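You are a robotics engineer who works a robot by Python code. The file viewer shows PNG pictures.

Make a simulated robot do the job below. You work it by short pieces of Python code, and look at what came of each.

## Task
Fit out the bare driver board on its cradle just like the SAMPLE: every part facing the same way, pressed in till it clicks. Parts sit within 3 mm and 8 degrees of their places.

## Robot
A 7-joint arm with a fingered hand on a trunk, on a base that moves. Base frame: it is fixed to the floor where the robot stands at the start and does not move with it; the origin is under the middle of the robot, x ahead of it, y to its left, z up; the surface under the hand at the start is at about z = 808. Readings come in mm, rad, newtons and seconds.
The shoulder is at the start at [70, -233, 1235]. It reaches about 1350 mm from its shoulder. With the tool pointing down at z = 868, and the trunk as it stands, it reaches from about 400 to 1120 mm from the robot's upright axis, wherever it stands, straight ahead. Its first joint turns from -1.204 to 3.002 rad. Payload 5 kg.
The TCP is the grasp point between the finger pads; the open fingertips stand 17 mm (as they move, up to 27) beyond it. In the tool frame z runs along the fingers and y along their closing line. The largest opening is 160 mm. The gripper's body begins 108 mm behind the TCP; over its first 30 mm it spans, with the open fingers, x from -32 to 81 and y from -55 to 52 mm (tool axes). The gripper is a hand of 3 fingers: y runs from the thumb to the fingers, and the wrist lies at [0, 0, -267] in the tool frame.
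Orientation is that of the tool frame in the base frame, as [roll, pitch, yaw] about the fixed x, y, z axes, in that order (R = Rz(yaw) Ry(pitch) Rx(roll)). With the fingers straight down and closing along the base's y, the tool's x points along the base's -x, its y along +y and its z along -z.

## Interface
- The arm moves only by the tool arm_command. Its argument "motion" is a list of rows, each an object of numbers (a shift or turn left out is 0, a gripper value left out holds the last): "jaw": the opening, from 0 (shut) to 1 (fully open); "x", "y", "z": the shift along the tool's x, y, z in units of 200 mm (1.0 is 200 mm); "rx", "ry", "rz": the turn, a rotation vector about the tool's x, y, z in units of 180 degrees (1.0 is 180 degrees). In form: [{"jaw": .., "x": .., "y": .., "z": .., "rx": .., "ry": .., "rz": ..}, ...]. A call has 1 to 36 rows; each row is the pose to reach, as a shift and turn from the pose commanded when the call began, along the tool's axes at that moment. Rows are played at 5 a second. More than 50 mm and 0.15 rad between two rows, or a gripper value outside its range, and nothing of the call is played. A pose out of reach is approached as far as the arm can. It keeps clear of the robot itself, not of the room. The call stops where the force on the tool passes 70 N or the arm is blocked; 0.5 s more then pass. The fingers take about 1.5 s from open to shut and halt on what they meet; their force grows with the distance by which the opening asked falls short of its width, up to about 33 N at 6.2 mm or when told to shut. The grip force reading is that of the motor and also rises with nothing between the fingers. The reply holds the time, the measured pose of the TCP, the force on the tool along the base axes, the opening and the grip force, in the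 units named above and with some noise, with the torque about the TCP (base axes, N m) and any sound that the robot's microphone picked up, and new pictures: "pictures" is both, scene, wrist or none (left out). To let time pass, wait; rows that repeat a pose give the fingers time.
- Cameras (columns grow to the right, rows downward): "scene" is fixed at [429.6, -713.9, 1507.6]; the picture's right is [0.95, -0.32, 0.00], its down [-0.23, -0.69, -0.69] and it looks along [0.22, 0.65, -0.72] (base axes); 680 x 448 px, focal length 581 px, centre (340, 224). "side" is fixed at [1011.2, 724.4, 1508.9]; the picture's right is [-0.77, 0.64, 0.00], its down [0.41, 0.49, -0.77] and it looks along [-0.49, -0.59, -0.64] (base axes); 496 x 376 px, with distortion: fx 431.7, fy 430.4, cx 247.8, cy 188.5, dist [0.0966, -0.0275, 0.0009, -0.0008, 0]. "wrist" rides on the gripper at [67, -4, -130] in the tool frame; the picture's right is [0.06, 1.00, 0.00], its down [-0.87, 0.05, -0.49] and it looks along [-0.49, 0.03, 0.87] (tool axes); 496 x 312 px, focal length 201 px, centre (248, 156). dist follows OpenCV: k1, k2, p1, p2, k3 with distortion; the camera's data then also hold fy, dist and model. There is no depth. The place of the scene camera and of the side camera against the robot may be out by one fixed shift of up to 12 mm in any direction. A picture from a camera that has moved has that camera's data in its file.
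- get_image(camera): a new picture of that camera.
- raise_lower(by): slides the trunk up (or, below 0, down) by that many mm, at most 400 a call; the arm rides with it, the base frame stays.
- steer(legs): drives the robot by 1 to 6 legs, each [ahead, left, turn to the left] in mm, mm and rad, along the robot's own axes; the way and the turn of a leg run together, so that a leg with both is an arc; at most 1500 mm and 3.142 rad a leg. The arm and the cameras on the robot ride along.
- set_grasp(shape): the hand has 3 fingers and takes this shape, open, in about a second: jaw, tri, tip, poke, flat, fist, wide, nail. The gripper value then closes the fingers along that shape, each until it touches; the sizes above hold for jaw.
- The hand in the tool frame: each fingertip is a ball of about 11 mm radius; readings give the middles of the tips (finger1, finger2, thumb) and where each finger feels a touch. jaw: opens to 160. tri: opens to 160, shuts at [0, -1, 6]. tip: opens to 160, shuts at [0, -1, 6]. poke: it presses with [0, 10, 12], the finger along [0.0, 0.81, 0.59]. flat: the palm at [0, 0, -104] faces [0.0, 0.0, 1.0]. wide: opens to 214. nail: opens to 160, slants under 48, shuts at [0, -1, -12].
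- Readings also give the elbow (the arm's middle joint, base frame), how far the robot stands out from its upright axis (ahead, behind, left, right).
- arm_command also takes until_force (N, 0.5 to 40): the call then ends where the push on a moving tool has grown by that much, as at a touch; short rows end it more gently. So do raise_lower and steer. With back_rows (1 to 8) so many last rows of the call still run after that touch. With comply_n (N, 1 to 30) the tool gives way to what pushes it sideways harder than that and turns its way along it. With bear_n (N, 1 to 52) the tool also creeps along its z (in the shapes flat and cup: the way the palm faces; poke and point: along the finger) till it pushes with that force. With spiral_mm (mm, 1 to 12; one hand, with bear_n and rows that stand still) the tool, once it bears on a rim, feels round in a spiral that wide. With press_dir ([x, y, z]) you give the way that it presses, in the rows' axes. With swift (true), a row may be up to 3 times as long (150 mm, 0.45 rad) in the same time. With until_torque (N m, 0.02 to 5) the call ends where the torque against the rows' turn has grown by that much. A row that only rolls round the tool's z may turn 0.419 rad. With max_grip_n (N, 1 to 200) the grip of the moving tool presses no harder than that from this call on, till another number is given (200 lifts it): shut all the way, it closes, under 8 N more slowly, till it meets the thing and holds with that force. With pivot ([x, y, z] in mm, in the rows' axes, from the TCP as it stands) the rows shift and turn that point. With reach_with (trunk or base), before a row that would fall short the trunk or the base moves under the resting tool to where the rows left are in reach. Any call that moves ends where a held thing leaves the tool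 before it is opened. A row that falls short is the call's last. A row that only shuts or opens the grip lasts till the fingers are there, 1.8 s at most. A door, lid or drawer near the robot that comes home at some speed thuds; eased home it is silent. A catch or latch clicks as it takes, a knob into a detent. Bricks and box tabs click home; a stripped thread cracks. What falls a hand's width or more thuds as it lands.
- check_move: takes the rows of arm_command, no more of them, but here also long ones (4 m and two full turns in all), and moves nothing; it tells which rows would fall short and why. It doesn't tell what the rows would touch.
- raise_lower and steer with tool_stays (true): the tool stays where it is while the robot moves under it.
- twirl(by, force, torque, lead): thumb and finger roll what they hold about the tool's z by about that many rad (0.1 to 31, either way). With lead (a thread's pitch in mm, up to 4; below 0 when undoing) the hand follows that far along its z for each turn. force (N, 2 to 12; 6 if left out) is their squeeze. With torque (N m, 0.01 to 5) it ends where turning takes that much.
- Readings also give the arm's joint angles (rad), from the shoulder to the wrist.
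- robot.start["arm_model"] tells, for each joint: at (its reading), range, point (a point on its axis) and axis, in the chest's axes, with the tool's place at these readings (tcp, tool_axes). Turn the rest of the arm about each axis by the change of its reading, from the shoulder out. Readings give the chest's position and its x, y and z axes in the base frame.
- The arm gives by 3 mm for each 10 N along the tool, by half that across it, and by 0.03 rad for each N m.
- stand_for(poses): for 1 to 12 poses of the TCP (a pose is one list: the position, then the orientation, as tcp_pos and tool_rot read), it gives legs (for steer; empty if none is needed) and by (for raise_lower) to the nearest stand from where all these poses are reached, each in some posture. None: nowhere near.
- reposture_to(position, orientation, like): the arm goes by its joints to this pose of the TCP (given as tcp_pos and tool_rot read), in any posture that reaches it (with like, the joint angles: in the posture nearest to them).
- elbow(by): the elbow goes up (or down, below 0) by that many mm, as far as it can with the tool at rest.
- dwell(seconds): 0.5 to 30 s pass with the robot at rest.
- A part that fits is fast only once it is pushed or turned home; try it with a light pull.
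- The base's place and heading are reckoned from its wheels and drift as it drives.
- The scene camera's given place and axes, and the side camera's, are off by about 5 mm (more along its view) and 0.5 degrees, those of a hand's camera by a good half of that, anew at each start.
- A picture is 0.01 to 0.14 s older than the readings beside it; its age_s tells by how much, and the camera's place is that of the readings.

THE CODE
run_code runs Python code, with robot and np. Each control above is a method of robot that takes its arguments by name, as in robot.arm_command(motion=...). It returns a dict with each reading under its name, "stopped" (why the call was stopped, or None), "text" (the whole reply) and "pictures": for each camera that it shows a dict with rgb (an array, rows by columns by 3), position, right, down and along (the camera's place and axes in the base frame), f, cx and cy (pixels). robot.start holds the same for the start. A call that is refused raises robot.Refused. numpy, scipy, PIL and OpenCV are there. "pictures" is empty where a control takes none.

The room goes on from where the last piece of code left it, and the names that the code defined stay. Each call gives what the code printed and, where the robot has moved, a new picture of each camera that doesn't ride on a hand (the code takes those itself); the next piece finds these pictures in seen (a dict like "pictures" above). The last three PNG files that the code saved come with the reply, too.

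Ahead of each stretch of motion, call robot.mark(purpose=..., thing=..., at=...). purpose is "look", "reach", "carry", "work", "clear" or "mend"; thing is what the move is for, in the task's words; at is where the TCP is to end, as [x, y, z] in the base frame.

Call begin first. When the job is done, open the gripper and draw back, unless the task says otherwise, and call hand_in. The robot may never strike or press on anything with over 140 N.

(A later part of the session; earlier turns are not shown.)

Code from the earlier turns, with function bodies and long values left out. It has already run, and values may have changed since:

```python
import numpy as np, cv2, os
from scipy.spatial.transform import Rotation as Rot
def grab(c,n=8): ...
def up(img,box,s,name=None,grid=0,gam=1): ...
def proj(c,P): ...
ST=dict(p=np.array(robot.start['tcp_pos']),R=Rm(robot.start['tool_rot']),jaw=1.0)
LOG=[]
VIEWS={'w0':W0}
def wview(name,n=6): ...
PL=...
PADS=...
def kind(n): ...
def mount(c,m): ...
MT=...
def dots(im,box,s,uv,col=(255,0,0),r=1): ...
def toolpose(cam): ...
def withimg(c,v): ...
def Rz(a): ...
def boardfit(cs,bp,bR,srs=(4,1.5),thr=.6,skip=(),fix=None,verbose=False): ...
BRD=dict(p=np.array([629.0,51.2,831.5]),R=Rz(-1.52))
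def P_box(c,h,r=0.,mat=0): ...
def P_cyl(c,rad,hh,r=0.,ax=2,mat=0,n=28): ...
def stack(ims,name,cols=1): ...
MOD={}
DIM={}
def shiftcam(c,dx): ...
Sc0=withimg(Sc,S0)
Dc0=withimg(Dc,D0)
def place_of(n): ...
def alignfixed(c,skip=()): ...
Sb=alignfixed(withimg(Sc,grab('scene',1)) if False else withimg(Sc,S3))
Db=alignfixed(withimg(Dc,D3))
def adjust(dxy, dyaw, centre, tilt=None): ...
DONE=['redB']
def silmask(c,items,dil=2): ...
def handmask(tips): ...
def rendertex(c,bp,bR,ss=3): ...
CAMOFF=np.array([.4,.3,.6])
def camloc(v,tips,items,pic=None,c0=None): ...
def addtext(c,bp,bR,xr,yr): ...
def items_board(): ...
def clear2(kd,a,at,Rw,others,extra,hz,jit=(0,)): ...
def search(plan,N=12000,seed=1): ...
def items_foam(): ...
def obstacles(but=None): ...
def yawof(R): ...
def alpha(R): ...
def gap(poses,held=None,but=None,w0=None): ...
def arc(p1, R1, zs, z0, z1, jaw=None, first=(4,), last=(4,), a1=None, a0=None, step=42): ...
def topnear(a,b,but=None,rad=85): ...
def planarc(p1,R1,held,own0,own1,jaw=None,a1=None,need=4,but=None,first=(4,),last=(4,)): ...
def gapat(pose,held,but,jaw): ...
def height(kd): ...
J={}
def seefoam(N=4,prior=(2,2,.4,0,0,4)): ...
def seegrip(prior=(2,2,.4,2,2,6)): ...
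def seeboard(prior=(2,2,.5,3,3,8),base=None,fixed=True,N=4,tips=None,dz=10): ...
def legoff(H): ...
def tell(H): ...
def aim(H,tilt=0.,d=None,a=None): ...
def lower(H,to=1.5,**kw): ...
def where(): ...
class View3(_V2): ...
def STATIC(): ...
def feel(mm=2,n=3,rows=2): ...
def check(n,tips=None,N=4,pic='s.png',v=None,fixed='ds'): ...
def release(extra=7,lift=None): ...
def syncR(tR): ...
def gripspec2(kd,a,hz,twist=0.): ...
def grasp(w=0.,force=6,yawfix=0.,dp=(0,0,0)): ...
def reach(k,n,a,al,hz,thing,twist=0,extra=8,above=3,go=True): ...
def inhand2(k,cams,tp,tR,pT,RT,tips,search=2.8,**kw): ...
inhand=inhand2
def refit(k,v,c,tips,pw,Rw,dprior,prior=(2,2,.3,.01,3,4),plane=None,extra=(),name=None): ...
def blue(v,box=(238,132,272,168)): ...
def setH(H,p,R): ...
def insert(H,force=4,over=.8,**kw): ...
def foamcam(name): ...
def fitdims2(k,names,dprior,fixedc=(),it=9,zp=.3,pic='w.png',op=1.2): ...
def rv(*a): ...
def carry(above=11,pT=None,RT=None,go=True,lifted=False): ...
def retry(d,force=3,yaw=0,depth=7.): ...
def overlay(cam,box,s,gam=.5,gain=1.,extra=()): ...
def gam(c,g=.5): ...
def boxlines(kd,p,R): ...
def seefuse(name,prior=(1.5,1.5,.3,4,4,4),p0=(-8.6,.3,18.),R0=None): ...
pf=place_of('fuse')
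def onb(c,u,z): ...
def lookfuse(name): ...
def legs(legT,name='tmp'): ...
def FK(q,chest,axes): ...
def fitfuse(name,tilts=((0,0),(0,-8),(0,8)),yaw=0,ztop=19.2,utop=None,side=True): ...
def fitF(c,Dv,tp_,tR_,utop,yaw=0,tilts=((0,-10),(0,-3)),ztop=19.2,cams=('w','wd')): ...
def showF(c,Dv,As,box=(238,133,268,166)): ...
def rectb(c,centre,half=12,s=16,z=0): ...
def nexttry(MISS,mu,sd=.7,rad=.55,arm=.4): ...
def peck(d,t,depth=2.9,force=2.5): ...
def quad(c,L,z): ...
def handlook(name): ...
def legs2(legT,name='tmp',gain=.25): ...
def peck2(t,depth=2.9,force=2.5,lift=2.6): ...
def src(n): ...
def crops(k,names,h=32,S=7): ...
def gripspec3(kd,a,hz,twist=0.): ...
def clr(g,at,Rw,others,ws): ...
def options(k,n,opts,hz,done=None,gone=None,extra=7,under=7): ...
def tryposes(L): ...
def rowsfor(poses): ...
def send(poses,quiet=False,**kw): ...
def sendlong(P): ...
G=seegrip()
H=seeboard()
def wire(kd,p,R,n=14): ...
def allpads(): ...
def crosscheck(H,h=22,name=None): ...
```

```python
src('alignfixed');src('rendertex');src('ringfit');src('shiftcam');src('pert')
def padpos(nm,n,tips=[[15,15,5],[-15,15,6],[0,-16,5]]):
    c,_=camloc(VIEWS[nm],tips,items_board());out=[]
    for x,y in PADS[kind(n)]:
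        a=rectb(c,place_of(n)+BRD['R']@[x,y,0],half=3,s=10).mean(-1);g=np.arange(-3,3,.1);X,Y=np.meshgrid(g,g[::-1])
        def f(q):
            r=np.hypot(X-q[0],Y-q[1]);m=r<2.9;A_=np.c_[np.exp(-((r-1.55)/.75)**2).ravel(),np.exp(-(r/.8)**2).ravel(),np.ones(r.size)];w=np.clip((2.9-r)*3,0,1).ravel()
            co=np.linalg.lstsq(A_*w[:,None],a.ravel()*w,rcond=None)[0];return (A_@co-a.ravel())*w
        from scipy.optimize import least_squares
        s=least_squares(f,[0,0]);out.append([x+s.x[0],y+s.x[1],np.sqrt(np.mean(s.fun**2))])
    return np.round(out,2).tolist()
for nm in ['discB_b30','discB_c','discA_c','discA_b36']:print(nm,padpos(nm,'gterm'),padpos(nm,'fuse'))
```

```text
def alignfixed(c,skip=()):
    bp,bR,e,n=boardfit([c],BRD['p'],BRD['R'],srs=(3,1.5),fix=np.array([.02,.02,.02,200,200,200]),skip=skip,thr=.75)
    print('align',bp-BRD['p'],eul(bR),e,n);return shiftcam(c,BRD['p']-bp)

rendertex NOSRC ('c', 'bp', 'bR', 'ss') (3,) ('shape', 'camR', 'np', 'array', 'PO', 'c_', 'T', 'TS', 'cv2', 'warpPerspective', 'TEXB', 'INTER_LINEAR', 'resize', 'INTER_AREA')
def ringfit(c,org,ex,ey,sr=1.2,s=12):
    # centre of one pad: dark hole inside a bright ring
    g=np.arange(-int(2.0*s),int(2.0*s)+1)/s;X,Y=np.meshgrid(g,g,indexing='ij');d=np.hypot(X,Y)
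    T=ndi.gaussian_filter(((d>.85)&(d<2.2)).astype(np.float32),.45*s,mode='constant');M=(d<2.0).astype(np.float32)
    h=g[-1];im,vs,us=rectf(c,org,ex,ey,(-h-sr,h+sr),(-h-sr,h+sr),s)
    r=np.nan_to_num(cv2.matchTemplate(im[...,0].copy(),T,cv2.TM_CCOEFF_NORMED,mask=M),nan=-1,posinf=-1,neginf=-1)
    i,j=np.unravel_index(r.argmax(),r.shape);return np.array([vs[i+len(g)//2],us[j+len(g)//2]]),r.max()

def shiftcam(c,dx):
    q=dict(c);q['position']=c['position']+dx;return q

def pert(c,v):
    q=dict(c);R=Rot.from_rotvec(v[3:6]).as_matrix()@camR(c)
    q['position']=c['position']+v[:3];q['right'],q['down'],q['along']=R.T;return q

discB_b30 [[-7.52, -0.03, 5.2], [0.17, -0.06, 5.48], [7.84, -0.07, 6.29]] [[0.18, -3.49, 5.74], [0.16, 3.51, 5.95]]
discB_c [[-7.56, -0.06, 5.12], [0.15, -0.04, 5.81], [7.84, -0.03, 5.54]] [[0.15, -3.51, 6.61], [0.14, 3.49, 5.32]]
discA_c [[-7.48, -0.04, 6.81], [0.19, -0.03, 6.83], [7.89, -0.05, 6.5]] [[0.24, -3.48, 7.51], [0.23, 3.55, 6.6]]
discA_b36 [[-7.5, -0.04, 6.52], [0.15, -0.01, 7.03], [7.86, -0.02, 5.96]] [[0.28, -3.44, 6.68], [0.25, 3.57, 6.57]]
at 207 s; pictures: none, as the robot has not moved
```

```python
PL['gterm']=(42.17,104.31);PADS['gterm']=[(-7.68,0),(0,0),(7.68,0)]
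def termmod2(n,sg,pitch):
    def f(d):
        x,y,h1,y2,h2,rs,ys,ow,oy=d;xs=(np.arange(n)-(n-1)/2)*pitch
        P=[P_box((0,0,h1/2),(x/2,y/2,h1/2),.4),P_box((0,-sg*(y-y2)/2,(h2+h1-1)/2),(x/2,y2/2,(h2-h1+1)/2),.4,mat=1)]
        P+=[P_cyl((a,-sg*ys,h2),rs,.4,0,mat=2,n=16) for a in xs]
        P+=[P_box((a,sg*(y/2+.2-oy/2),h1/2+1),(ow/2,oy/2,h1/2-.85),0,mat=3) for a in xs]
        return P
    return f
Sv=withimg(Sb,grab('scene',12));Dv=withimg(Db,grab('side',12))
Sa=alignfixed(Sv,skip=tuple(DONE)+('gterm',));Da=alignfixed(Dv,skip=tuple(DONE)+('gterm',))
v=wview('gterm_b1',8);c,msg=camloc(v,J['r']['fingertips'],items_board());tp_,tR_=toolpose(c);tips_=J['r']['fingertips']
for pitch in (7.5,7.68):
  MOD['gterm']=termmod2(3,1,pitch)
  for cs,nm in (([c],'w'),([c,Sa],'ws'),([c,Sa,Da],'wsd')):
    A=inhand('gterm',cs,tp_,tR_,H['p'],H['R'],tips_,prior=(2,2,2,3,3,3),pivot=(0,0,12),plane=(BRD['p'],BRD['R']),search=0);A.update(tp=tp_,tR=tR_);print(pitch,nm,A['p'],round(A['e'],2),legoff(A))
stack([q.pic() for q in A['V']],'s.png')
```

```text
align [-0.74 -1.29  0.38] [-0.01  0.03 -1.66] 0.08719003567244299 13
align [-2.33 -3.74 -2.75] [-0.02 -0.   -1.55] 0.05973533285570994 4
7.5 w [-4.37  0.61 19.44] 2.99 (array([1.23, 2.48, 4.53]), array([1.08, 0.42, 0.65]))
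7.5 ws [-4.84  0.87 20.56] 2.99 (array([1.71, 2.24, 3.41]), array([ 1.9 , -0.15,  1.15]))
7.5 wsd [-5.09  0.77 21.13] 2.99 (array([1.65, 1.97, 2.84]), array([1.97, 0.45, 0.78]))
7.68 w [-4.21  0.17 19.64] 2.99 (array([0.5 , 2.51, 4.34]), array([ 1.5 ,  2.75, -0.85]))
7.68 ws [-5.    0.59 21.02] 2.93 (array([1.34, 1.96, 2.96]), array([1.79, 1.39, 0.09]))
7.68 wsd [-5.01  0.56 21.04] 2.97 (array([1.3 , 1.95, 2.93]), array([1.82, 1.54, 0.12]))
at 207 s; pictures: s.png
```

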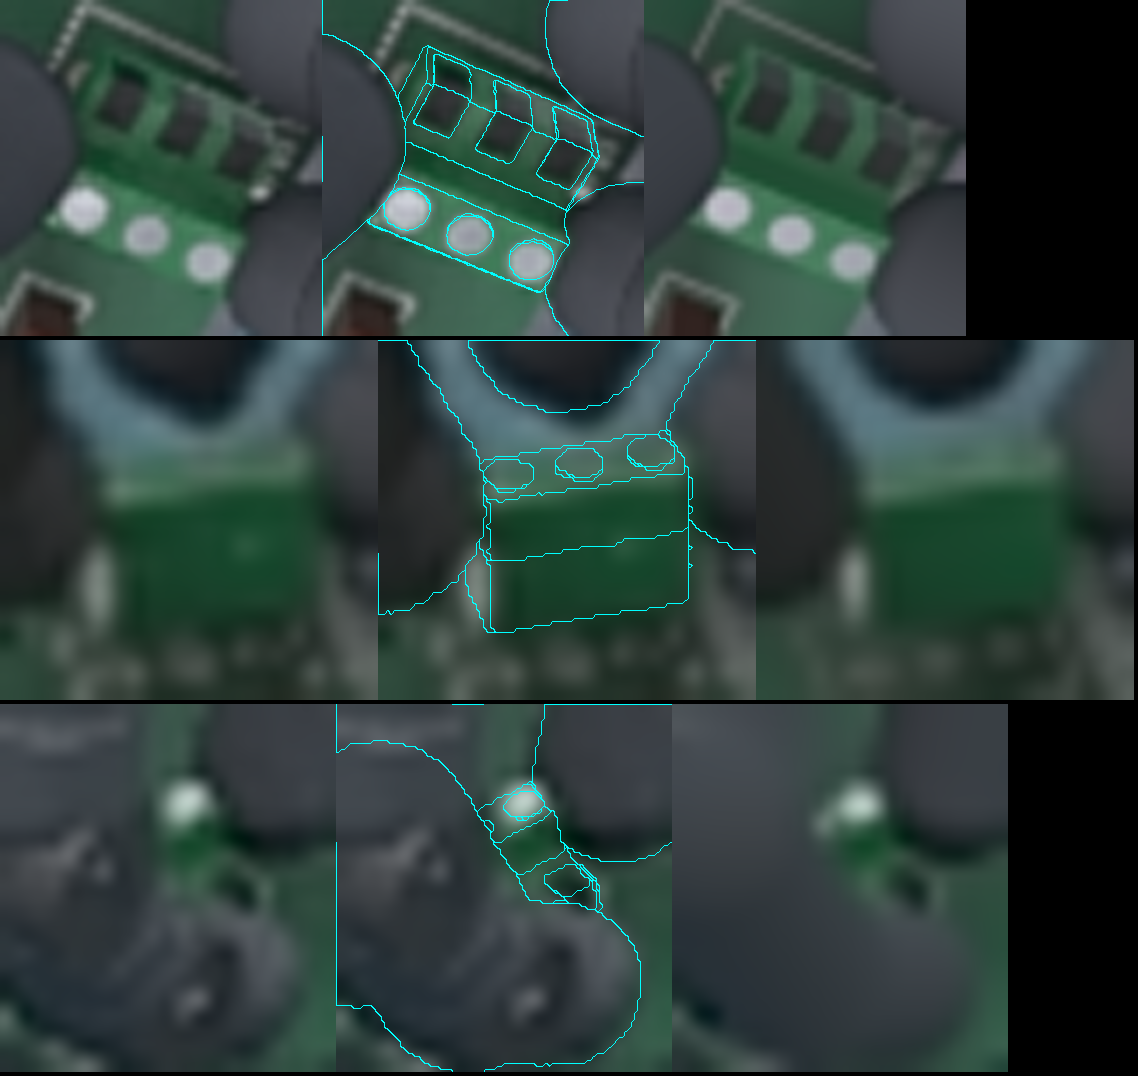

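```python
def align2(cb,name,N=10,minn=5):
    v=withimg(cb,grab(name,N))
    try:
        bp,bR,e,n=boardfit([v],BRD['p'],BRD['R'],srs=(3,1.5),fix=np.array([.02,.02,.02,200,200,200]),skip=tuple(DONE)+(J['n'],),thr=.75)
    except Exception as ex:return v,0
    dx=BRD['p']-bp;a=place_of(J['n'])-v['position'];a/=np.linalg.norm(a);dx-=a*(a@dx)
    print(name,'aligned by',np.round(dx,2),n,end='; ')
    return (shiftcam(v,dx) if n>=3 else v),n
def see2(fixed='sd',prior=(1.5,1.5,1.2,3,3,5),base=None,gain=1.,N=6,search=0,pic=True):
    v=wview(J['n']+'_b%d'%len(LOG),N);tips=J['r']['fingertips'];b=base or J.get('H') or J['base']
    c0=shiftcam(mount(v,MT),CAMOFF);tp0,tR0=toolpose(c0)
    c,msg=camloc(v,tips,items_board()+[(J['kd'],tp0+tR0@b['p'],tR0@b['R'])]);tp,tR=toolpose(c);e=tp-ST['p'];print(msg[-28:],'tool',tp,'err',e)
    cs=[c]+[align2(cb,nm)[0] for ch,cb,nm in (('s',Sb,'scene'),('d',Db,'side')) if ch in fixed];print()
    A=inhand(J['n'],cs,tp,tR,b['p'],b['R'],tips,prior=prior,pivot=(0,0,height(J['kd'])*.7),plane=(BRD['p'],BRD['R']),search=search);A.update(tp=tp,tR=tR,c=c,cs=cs);tell(A)
    if pic:stack([q.pic() for q in A['V']],'s.png')
    ST['p']=tp-e*[1-gain,1-gain,0];A['lag']=tp-ST['p'];J['H']=A;return A
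def aim2(H,tilt=.7,d=None,a=None):
    # like aim, but the shift is reckoned from the arm's mean place rather than its last scatter
    d0,a0=legoff(H);d=d0.copy() if d is None else np.array(d,float);a=a0 if a is None else np.array(a,float)
    cen=H['pw']+H['Rw']@[0,0,-6.5]-H['tp'];dm=d-BRD['R'].T@H.get('lag',np.zeros(3))
    p,R=adjust(-dm[:2],-a[2],cen,tilt=-a[:2]*tilt);return p,R,d[2]
def lower2(H,to=1.3,jaw=None,**kw):
    p,R,h=aim2(H,**kw);n=max(2,int(np.ceil(np.linalg.norm(Rot.from_matrix(R@ST['R'].T).as_rotvec())/.08)));rv_=Rot.from_matrix(R@ST['R'].T).as_rotvec();P=[]
    for s in np.linspace(0,1,n+1)[1:]:P.append((ST['p']+(p-ST['p'])*s-[0,0,(h-to)*s**1.5],Rot.from_rotvec(rv_*s).as_matrix()@ST['R'],jaw))
    J['r']=r=send(P);print(r['fingertips']);return r
def insert2(H,force=4,over=1.6,**kw):
    p,R,h=aim2(H,**kw);robot.mark(purpose='work',thing=J['thing'],at=[float(x) for x in p-[0,0,h+6.5]])
    zs=[max(h-2.,0),max(h-.5,.4)];zs+=list(np.linspace(zs[-1],h+6.5+over,7)[1:])
    J['r']=r=send([(p-[0,0,z],R,None) for z in zs],until_force=force);print(r['fingertips']);return r
def where2(gain=.4):
    H=J['H'];v=wview('tmp',4);c0=shiftcam(mount(v,MT),CAMOFF);tp0,tR0=toolpose(c0)
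    c,msg=camloc(v,J['r']['fingertips'],items_board()+[(J['kd'],tp0+tR0@H['p'],tR0@H['R'])]);tp,tR=toolpose(c);e=tp-ST['p']
    ST['p']=tp-e*[1-gain,1-gain,0];H=dict(H);H.update(tp=tp,tR=tR,pw=tp+tR@H['p'],Rw=tR@H['R'],lag=tp-ST['p']);J['H']=H
    s=BRD['R'].T@(H['pw']-place_of(J['n']));print('tool',tp,'err',e,'seat off',s,'legs',legoff(H)[0]);return s
H=A;A['lag']=np.zeros(3);ST['p']=tp_.copy();J['H']=A
lower2(H,to=1.3,jaw=9/160);H=see2(gain=.55)
```

```text
t 207.3 tcp [671.0, 157.9, 861.8] err [-0.28 -1.48  1.64] rot err deg [ 0.14 -0.14 -0.17] F [0.7, 0.4, 0.2] T [-0.01, 0.0, 0.0] w 15.1 ff 3.8 stop None
   | touch: [-, [-12.5, 11.6, 7.2], [-3.5, -9.9, 5.3]]
   | joints allow a turn about the tool's z of: [0.175, -6.109]
[[14.9, 16.3, 5.5], [-14.9, 18.6, 7.8], [-0.1, -18.8, 5.2]]
4 0.04 0.12] n 4670 ncc 0.90 tool [671.9  159.7  860.17] err [0.62 0.32 0.01]
scene aligned by [0.46 0.22 0.44] 13; side aligned by [ 0.5   0.69 -0.84] 4; 
part in tool [-5.06  0.64 21.02] [ 2.45  1.33 -1.45] sd [0.04 0.07 0.11 0.49 0.43 0.31] e 3.0 
  LEGS off [0.7  0.5  1.31] turn [ 1.11  0.33 -0.07]
at 207 s; pictures: scene, side, s.png
```

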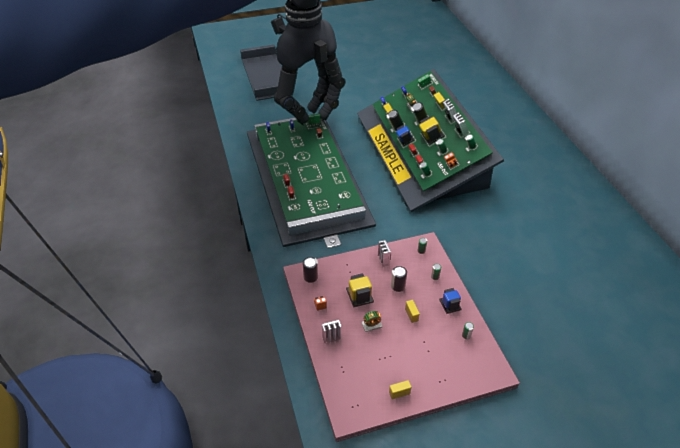

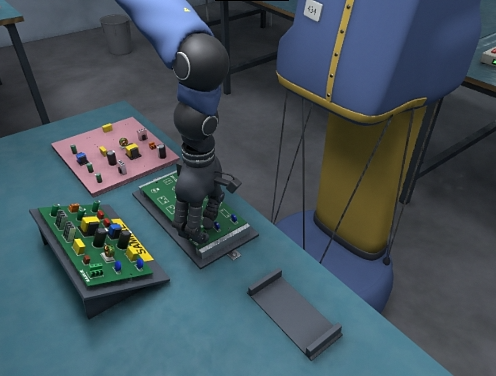

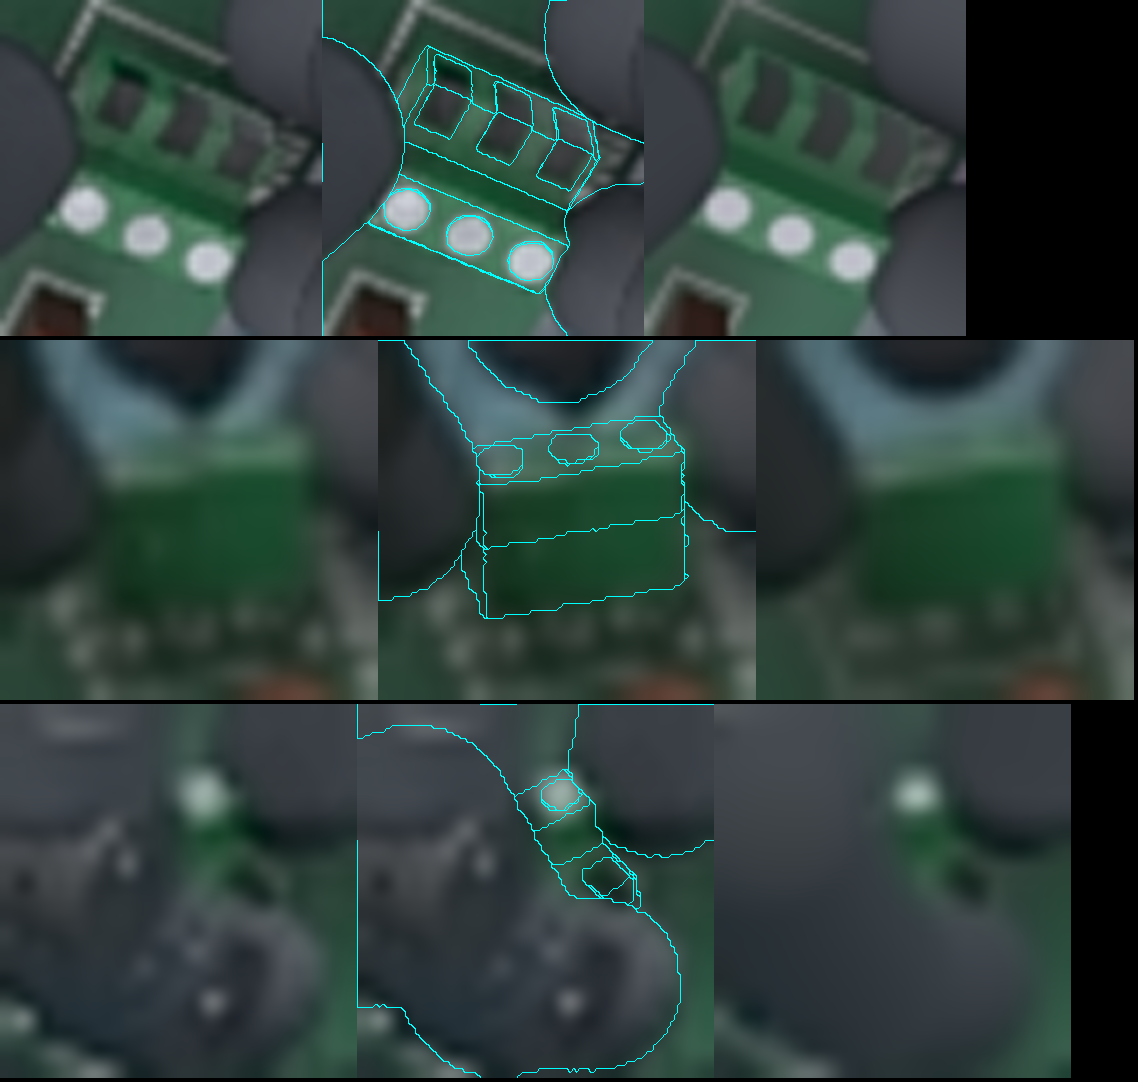

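```python
r=insert2(H,force=4);s=where2()
```

```text
t 209.4 tcp [671.6, 158.6, 853.0] err [ 0.51 -0.99  2.32] rot err deg [-0.07 -0.37 -0.23] F [-0.7, 0.5, 2.0] T [-0.01, 0.01, 0.0] w 15.1 ff 7.1 stop None
   | touch: [-, [-12.4, 11.0, 6.0], [-4.2, -10.2, 5.7]]
   | joints allow a turn about the tool's z of: [0.175, -6.109]
   | heard: snap
[[14.9, 16.3, 5.5], [-14.9, 18.6, 7.8], [-0.1, -18.8, 5.2]]
tool [671.63 159.6  851.49] err [0.54 0.01 0.8 ] seat off [ 0.67 -0.05 -0.77] legs [ 0.69 -0.02 -7.27]
at 209 s; pictures: scene, side
```

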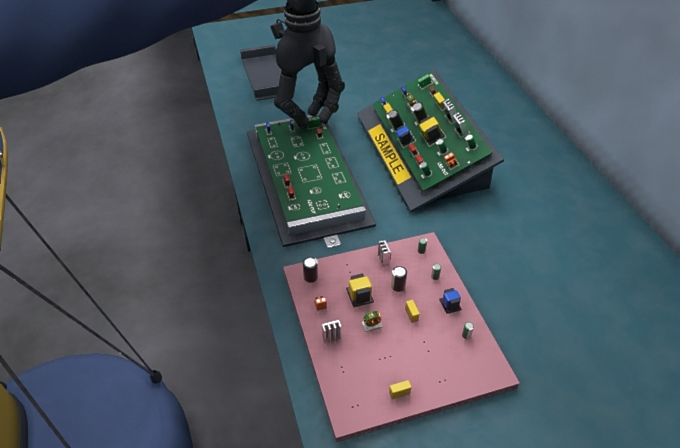

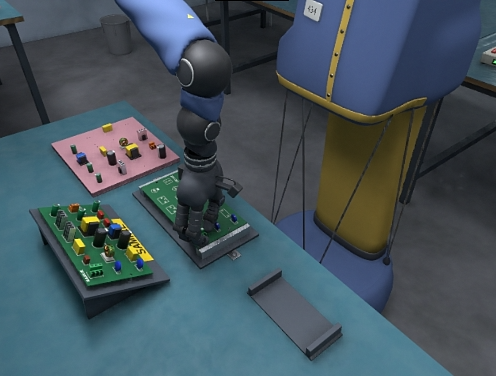

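```python
def check2(n,fixed='sd',N=5,pic='s.png'):
    v=wview(n+'_c',N);tips=J['r']['fingertips'];c,msg=camloc(v,tips,items_board());tp,tR=toolpose(c)
    cs=[c]+[align2(cb,nm,6)[0] for ch,cb,nm in (('s',Sb,'scene'),('d',Db,'side')) if ch in fixed];print()
    G=inhand(n,cs,tp,tR,tR.T@(place_of(n)-tp),tR.T@BRD['R'],tips,prior=(2,2,2,5,5,5),pivot=(0,0,7),plane=(BRD['p'],BRD['R']),search=0)
    print('SEAT',n,BRD['R'].T@(G['pw']-place_of(n)),np.degrees(Rot.from_matrix(BRD['R'].T@G['Rw']).as_rotvec()),'e',round(G['e'],1));ST['p']=tp.copy()
    if pic:stack([q.pic() for q in G['V']],pic)
    return G
release(extra=2.5,lift=24);G=check2('gterm')
options('ybox1','yboxB',[(0,-90,0),(0,90,0),(180,90,0),(-180,-90,0)],19.5)
```

```text
t 211.5 tcp [670.3, 160.3, 875.2] err [-1.01  0.71 -0.29] rot err deg [-0.02 -0.35 -0.17] F [0.0, -1.3, -0.1] T [0.02, 0.0, -0.02] w 22.5 ff 0.1 stop None
   | joints allow a turn about the tool's z of: [0.175, -6.109]
scene aligned by [0.44 0.21 0.42] 13; side aligned by [ 0.53  0.71 -0.87] 4; 
SEAT gterm [-0.01  0.44 -0.18] [ 1.6   1.71 -0.85] e 3.5
ybox1 yboxB a 0 al -90 tw 0 w 10.7 board {} foam {}
ybox1 yboxB a 0 al 90 tw 0 w 10.7 board {} foam {}
ybox1 yboxB a 180 al 90 tw 0 w 10.7 board {} foam {}
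ybox1 yboxB a -180 al -90 tw 0 w 10.7 board {} foam {}
at 211 s; pictures: scene, side, s.png
```

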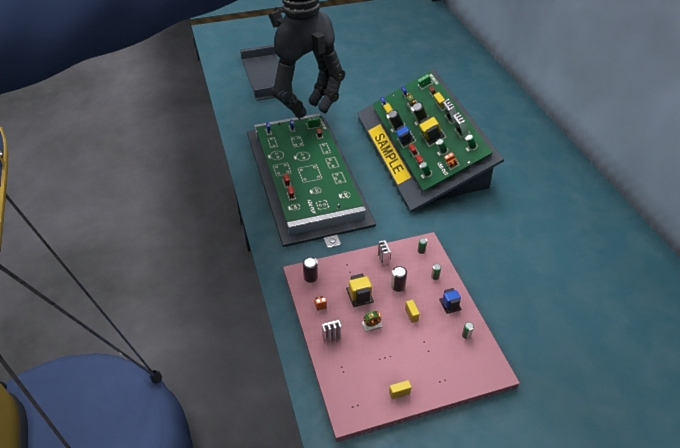

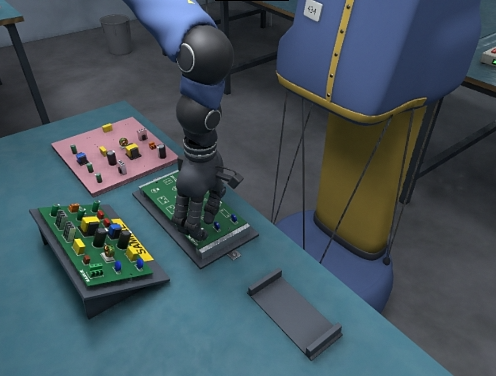

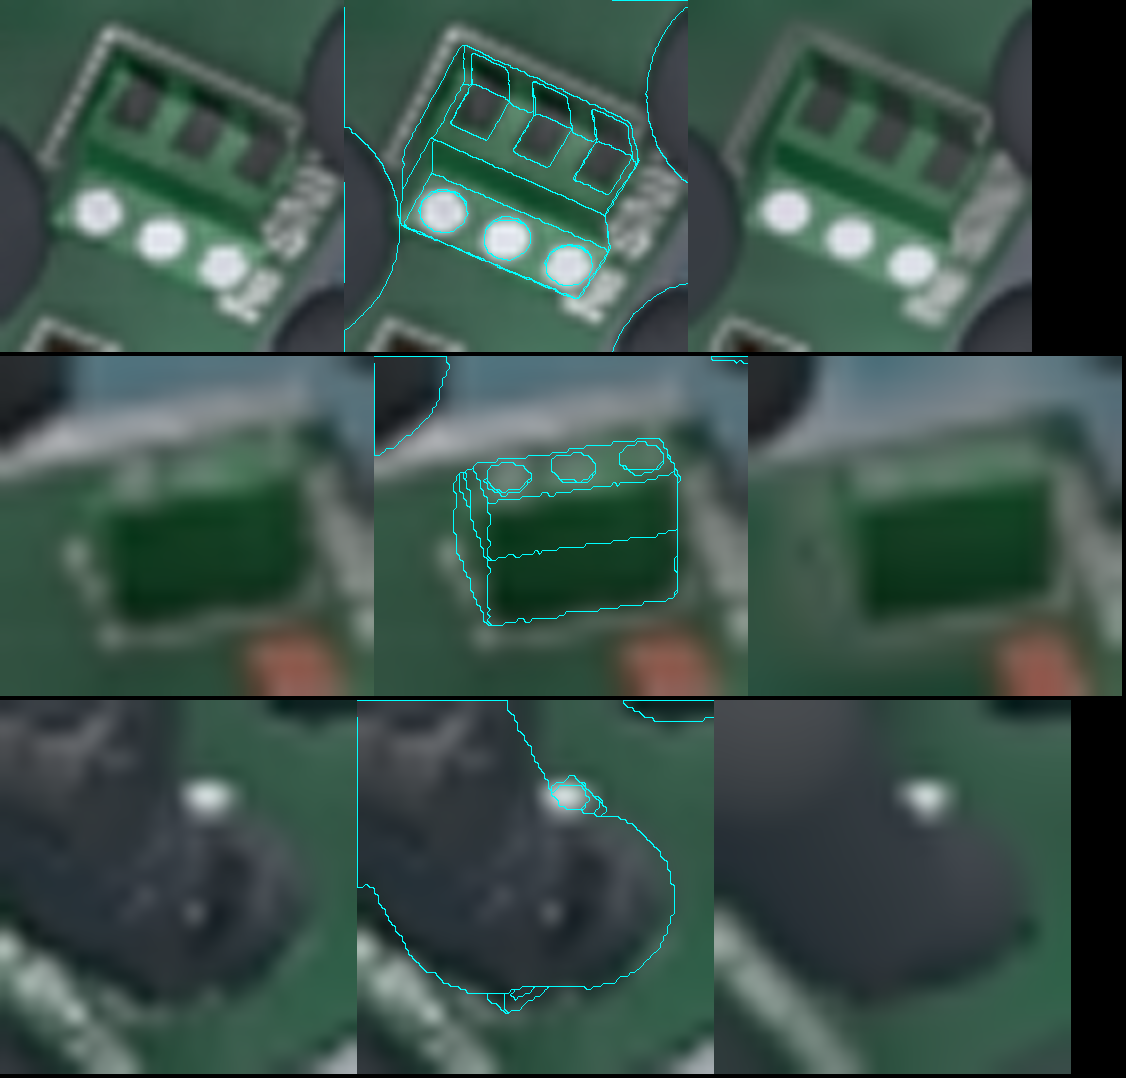

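```python
from scipy.optimize import least_squares
CL={}
for nm in ['w15','w16','redA_b23','redA_c','discB_b30','discB_c','discA_c','fuse_c','fuse_b43','gterm_c','gterm_b1']:
    v=VIEWS[nm];tips=v['read']['fingertips'] if v.get('read') and 'fingertips' in v['read'] else [[15,15,5],[-15,15,6],[0,-16,5]]
    try:CL[nm]=camloc(v,tips,items_board())[0]
    except Exception as e:print(nm,e)
def padfit(c,P0):
    a=rectb(c,P0,half=3,s=10).mean(-1);g=np.arange(-3,3,.1);X,Y=np.meshgrid(g,g[::-1]);co=[0]
    def f(q):
        r=np.hypot(X-q[0],Y-q[1]);A_=np.c_[np.exp(-((r-1.55)/.75)**2).ravel(),np.exp(-(r/.8)**2).ravel(),np.ones(r.size)];w=np.clip((2.5-r)*3,0,1).ravel()
        co[0]=np.linalg.lstsq(A_*w[:,None],a.ravel()*w,rcond=None)[0];return (A_@co[0]-a.ravel())*w
    s=least_squares(f,[0,0]);return s.x,co[0][0],np.sqrt(np.mean(s.fun**2))
for n in PL:
    if n in DONE:continue
    rows_=[]
    for x,y in PADS[kind(n)]:
        P0=place_of(n)+BRD['R']@[x,y,0];o=[]
        for nm,c in CL.items():
            u=proj(c,P0)[0]
            if not(8<u[0]<488 and 8<u[1]<304) or np.linalg.norm(c['position']-P0)>215:continue
            q,amp,e=padfit(c,P0)
            if amp>35 and e<amp*.12 and np.abs(q).max()<.9:o.append(q)
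        rows_.append((np.round(np.median(o,0),2).tolist(),len(o)) if o else None)
    print(n,rows_)
d=fitdims2('ybox1',['disc1_f','disc2_f','fuse_f','gterm_f'],[1]*4,[Sc0,Dc0]);d2=fitdims2('ybox2',['red2_f','disc2_f','disc1_f','gterm_f'],[1]*4,[Sc0,Dc0],pic='t.png')
```

```text
gcapA [([-0.04, -0.02], 4), ([-0.03, 0.03], 4)]
blueT [([0.06, 0.13], 4), ([0.05, 0.16], 4), ([0.05, 0.11], 3), ([0.05, 0.2], 3)]
bcapA [([0.05, 0.13], 3), ([0.04, 0.11], 3)]
yboxA [([0.02, -0.02], 1), ([0.14, 0.45], 1)]
orange [([-0.05, -0.03], 4), ([0.11, -0.03], 4)]
gcapB [([0.07, -0.03], 5), ([0.07, -0.01], 5)]
yelT [([0.04, 0.09], 4), ([0.1, 0.13], 4), ([0.1, 0.06], 6), ([0.08, 0.11], 4)]
bcapB [([0.08, 0.13], 2), ([0.1, 0.14], 3)]
toroid [([0.08, 0.06], 3), ([0.12, 0.09], 1), ([0.1, 0.04], 3), ([0.07, 0.08], 3)]
gcapC [([0.11, 0.02], 4), ([0.12, 0.03], 4)]
hsA [([0.14, 0.01], 4), ([0.12, 0.06], 6), ([0.12, 0.07], 6)]
hsB [([0.11, 0.11], 4), ([0.11, 0.05], 4), ([0.09, 0.09], 3)]
yboxB [([0.16, 0.19], 3), ([0.16, 0.08], 2)]
ybox1 d [-0.08 -0.6  -0.06] yaw 0.3 dims [10.94 25.78 18.07  1.19] sd [0.04 0.05 0.11 0.05] off [ 0.35 -0.68  0.77  0.57  0.7   1.14  0.55 -0.27 -0.39 -1.74 -0.31 -1.05] e 2.6
ybox2 d [ 0.35 -0.54 -0.08] yaw 0.2 dims [10.94 25.91 18.69  1.35] sd [0.03 0.04 0.08 0.04] off [ 0.66 -0.28  0.    0.    0.34 -0.28 -0.12 -0.36 -0.86 -0.83  0.02 -0.45] e 2.6
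at 211 s; pictures: w.png, t.png
```

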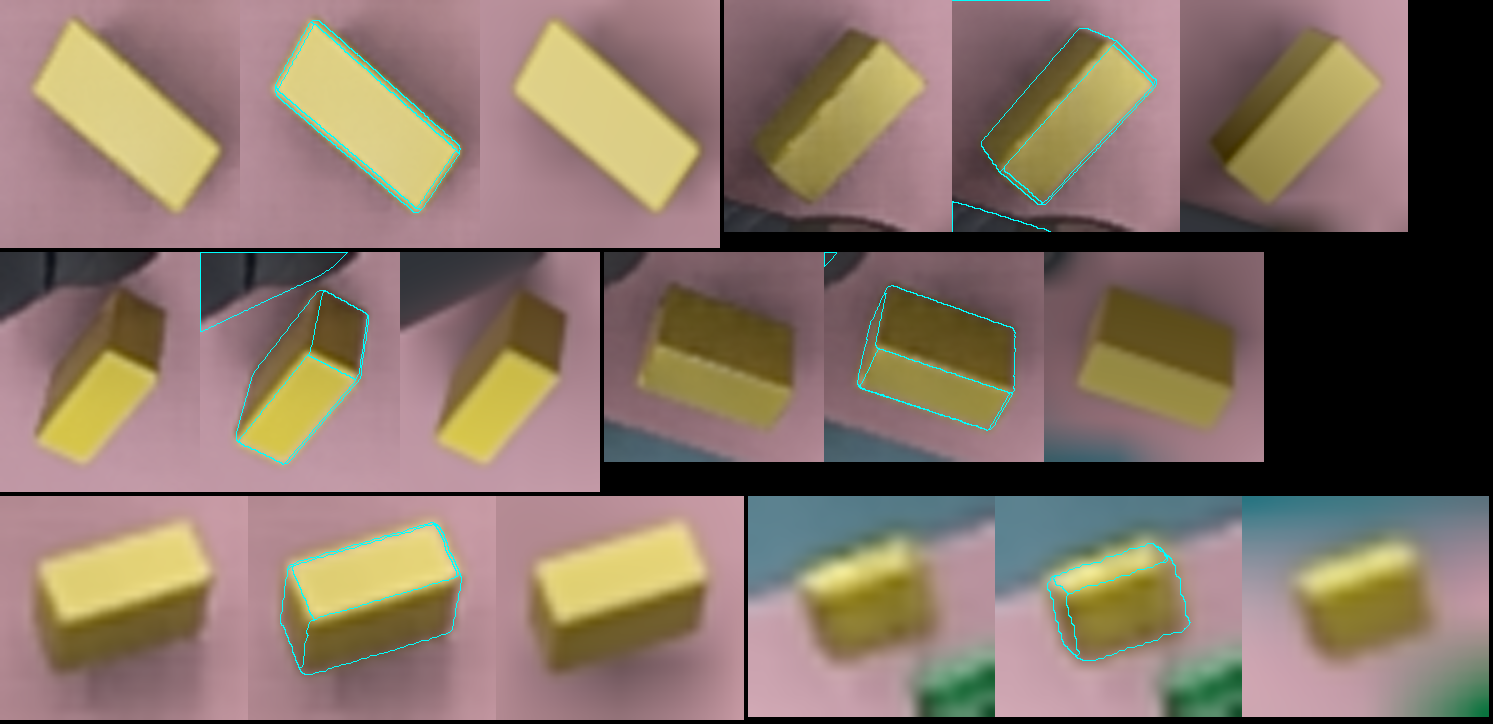

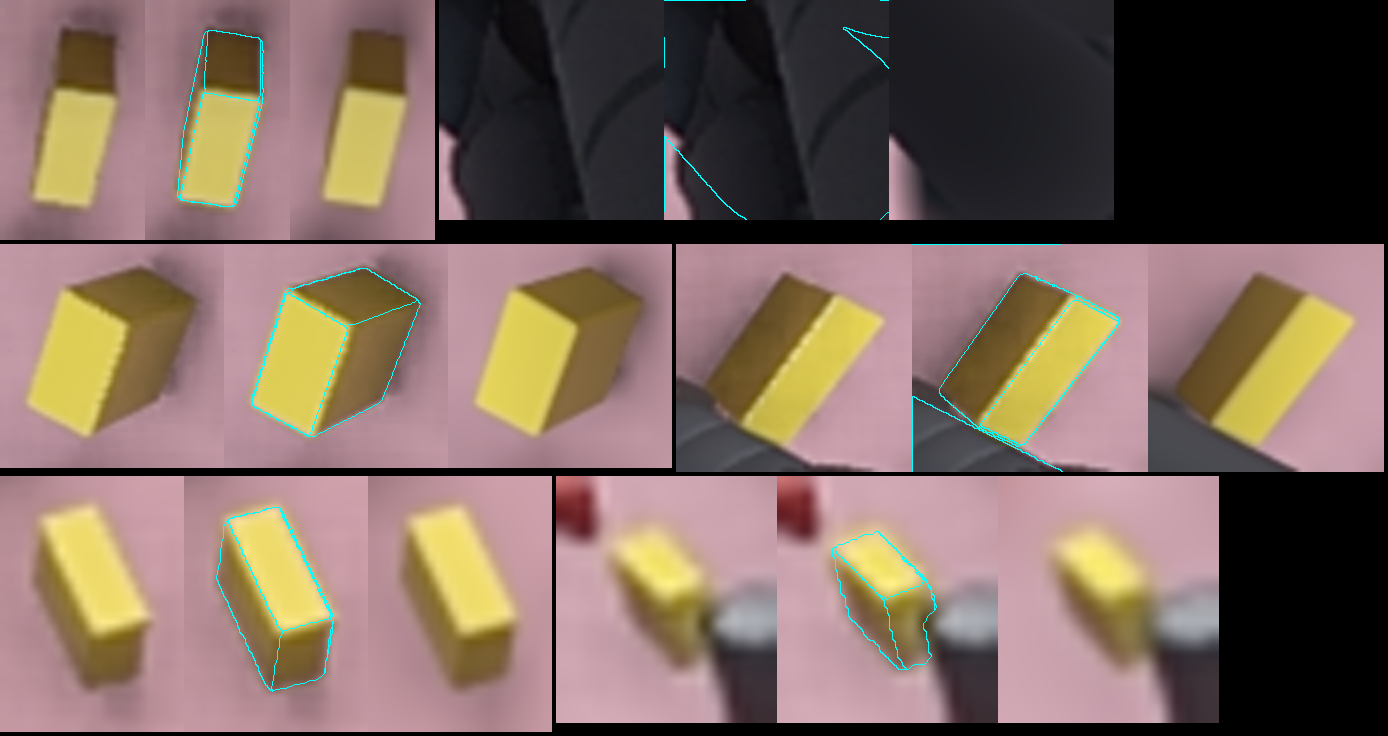

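```python
for n,o in dict(blueT=(.05,.15),bcapA=(.05,.12),yboxA=(.05,.1),gcapB=(.07,0),yelT=(.08,.1),bcapB=(.09,.13),toroid=(.09,.07),gcapC=(.11,.02),hsA=(.12,.05),hsB=(.1,.08),yboxB=(.16,.13)).items():PL[n]=(PL[n][0]+o[0],PL[n][1]+o[1])
DIM['ybox']=[10.94,25.85,18.4,1.2]
reach('ybox1','yboxB',0,90,20.,'yellow box capacitor',extra=8,above=3)
```

```text
grip [ 0.   0.1 20. ] w 10.7 tcp [ 621.97 -401.94  834.  ] alpha 90
path rows 20 top 878 gap (12.0, 'discB', 0)
t 215.8 tcp [617.6, -405.1, 838.2] err [-4.37 -3.16  1.2 ] rot err deg [ 0.28 -0.03 -0.32] F [-0.2, -0.5, 0.2] T [0.02, -0.02, 0.03] w 17.9 ff 0.1 stop None
   | joints allow a turn about the tool's z of: [1.92, -4.014]
foam: part in tool [-2.77  2.43 22.99] want [ 0.   0.1 20. ] yaw off [-0.05 -0.38  0.71] e 2.4 tips [ 15.2   19.16 -14.14  19.24  -0.2  -21.3 ] world [ 0.17  1.66 -0.61]
at 216 s; pictures: scene, side, s.png, w.png
```

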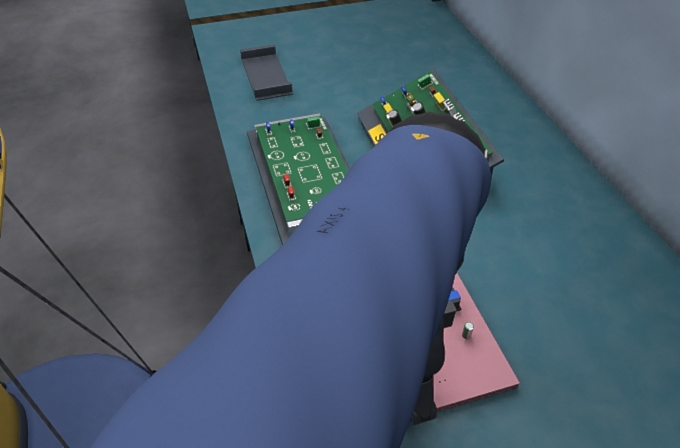

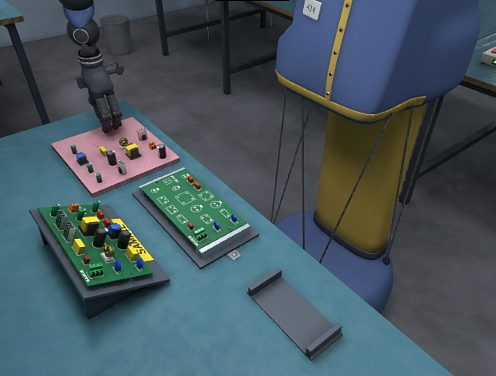

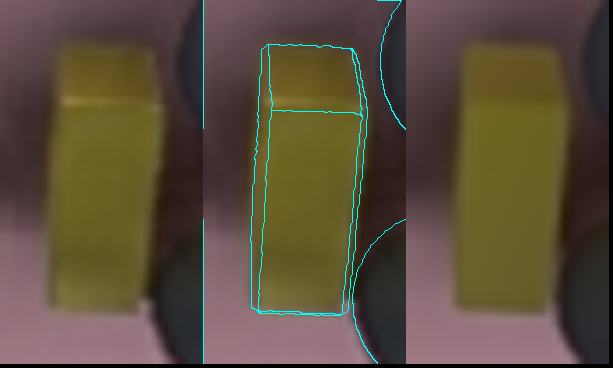

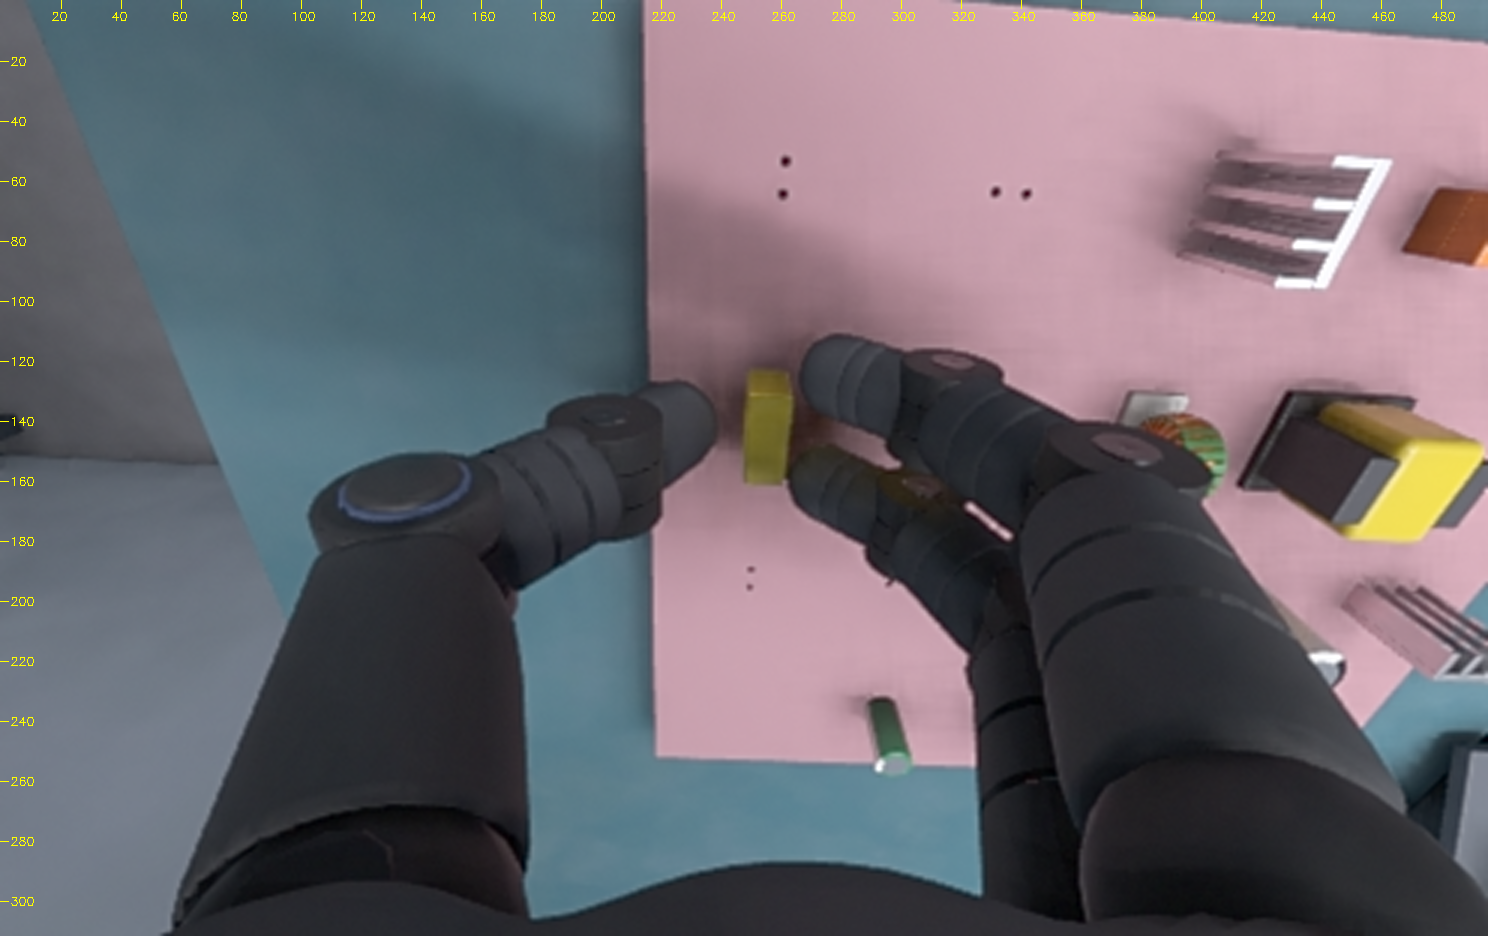

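```python
grasp(w=0.,force=8);G=seegrip()
```

```text
t 217.1 tcp [621.9, -402.4, 835.1] err [-0.18 -2.01  1.74] rot err deg [ 0.28 -0.03 -0.32] F [0.6, 0.1, 0.3] T [0.01, -0.02, 0.01] w 6.9 ff 8.0 stop None
   | mean force: [-0.15, 0.51, -0.32]
   | touch: [[13.2, 5.9, 5.3], [-12.9, 5.5, 6.7], [-0.2, -5.6, 4.6]]
   | joints allow a turn about the tool's z of: [1.92, -4.014]
[[14.8, 14.2, 6.0], [-15.6, 12.5, 6.9], [0.0, -14.5, 3.4]]
gripped: in tool [ 0.13 -0.96 19.39] turn [ 2.41 -0.53 -1.43] e 2.2 tips [ 15.59  13.09 -14.36  12.91   0.65 -16.13]
at 217 s; pictures: scene, side, d.png
```

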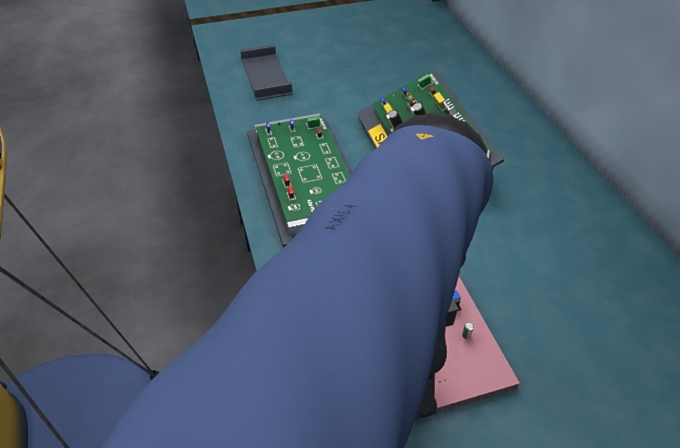

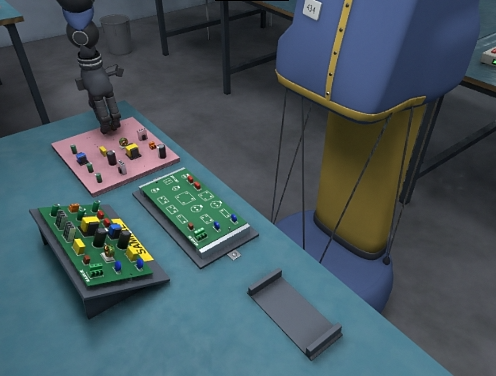

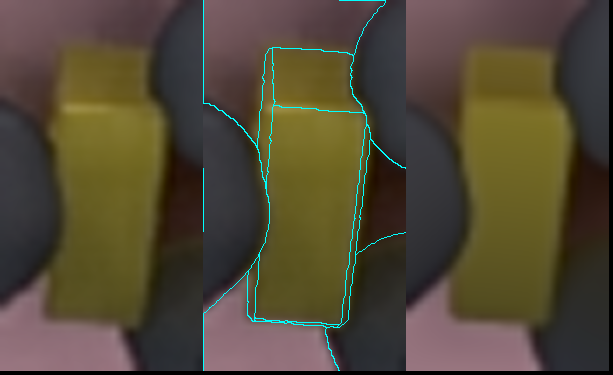

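```python
carry(above=10.5,pT=G['p'],RT=J['g']['RT']);J['base']=dict(p=G['p'],R=G['R']);H=see2(search=2.1)
```

```text
path rows 20 top 885 gap (11.1, 'fuse', 19)
t 221.6 tcp [675.8, 78.3, 863.1] err [ 2.81 -1.9   1.71] rot err deg [ 0.13 -0.3  -0.22] F [0.1, 0.1, 0.1] T [0.0, 0.02, 0.01] w 6.3 ff 8.1 stop None
   | touch: [[12.7, 5.6, 6.5], [-12.4, 5.0, 7.0], [0.1, -5.5, 5.2]]
   | joints allow a turn about the tool's z of: [2.967, -3.316]
[[14.8, 14.2, 6.0], [-15.6, 12.5, 6.9], [0.0, -15.0, 4.8]]
 0.01 0.05] n 10792 ncc 0.93 tool [674.81  78.52 862.95] err [ 1.83 -1.68  1.55]
scene aligned by [0.42 0.25 0.45] 12; side aligned by [ 0.5   0.28 -0.52] 4; 
part in tool [-0.88 -1.43 19.71] [ 2.06 -1.69 -1.82] sd [0.05 0.06 0.1  0.31 0.42 0.16] e 3.4 
  LEGS off [ 2.66 -0.4   5.26] turn [ 2.07 -1.95 -1.59]
at 222 s; pictures: scene, side, s.png
```

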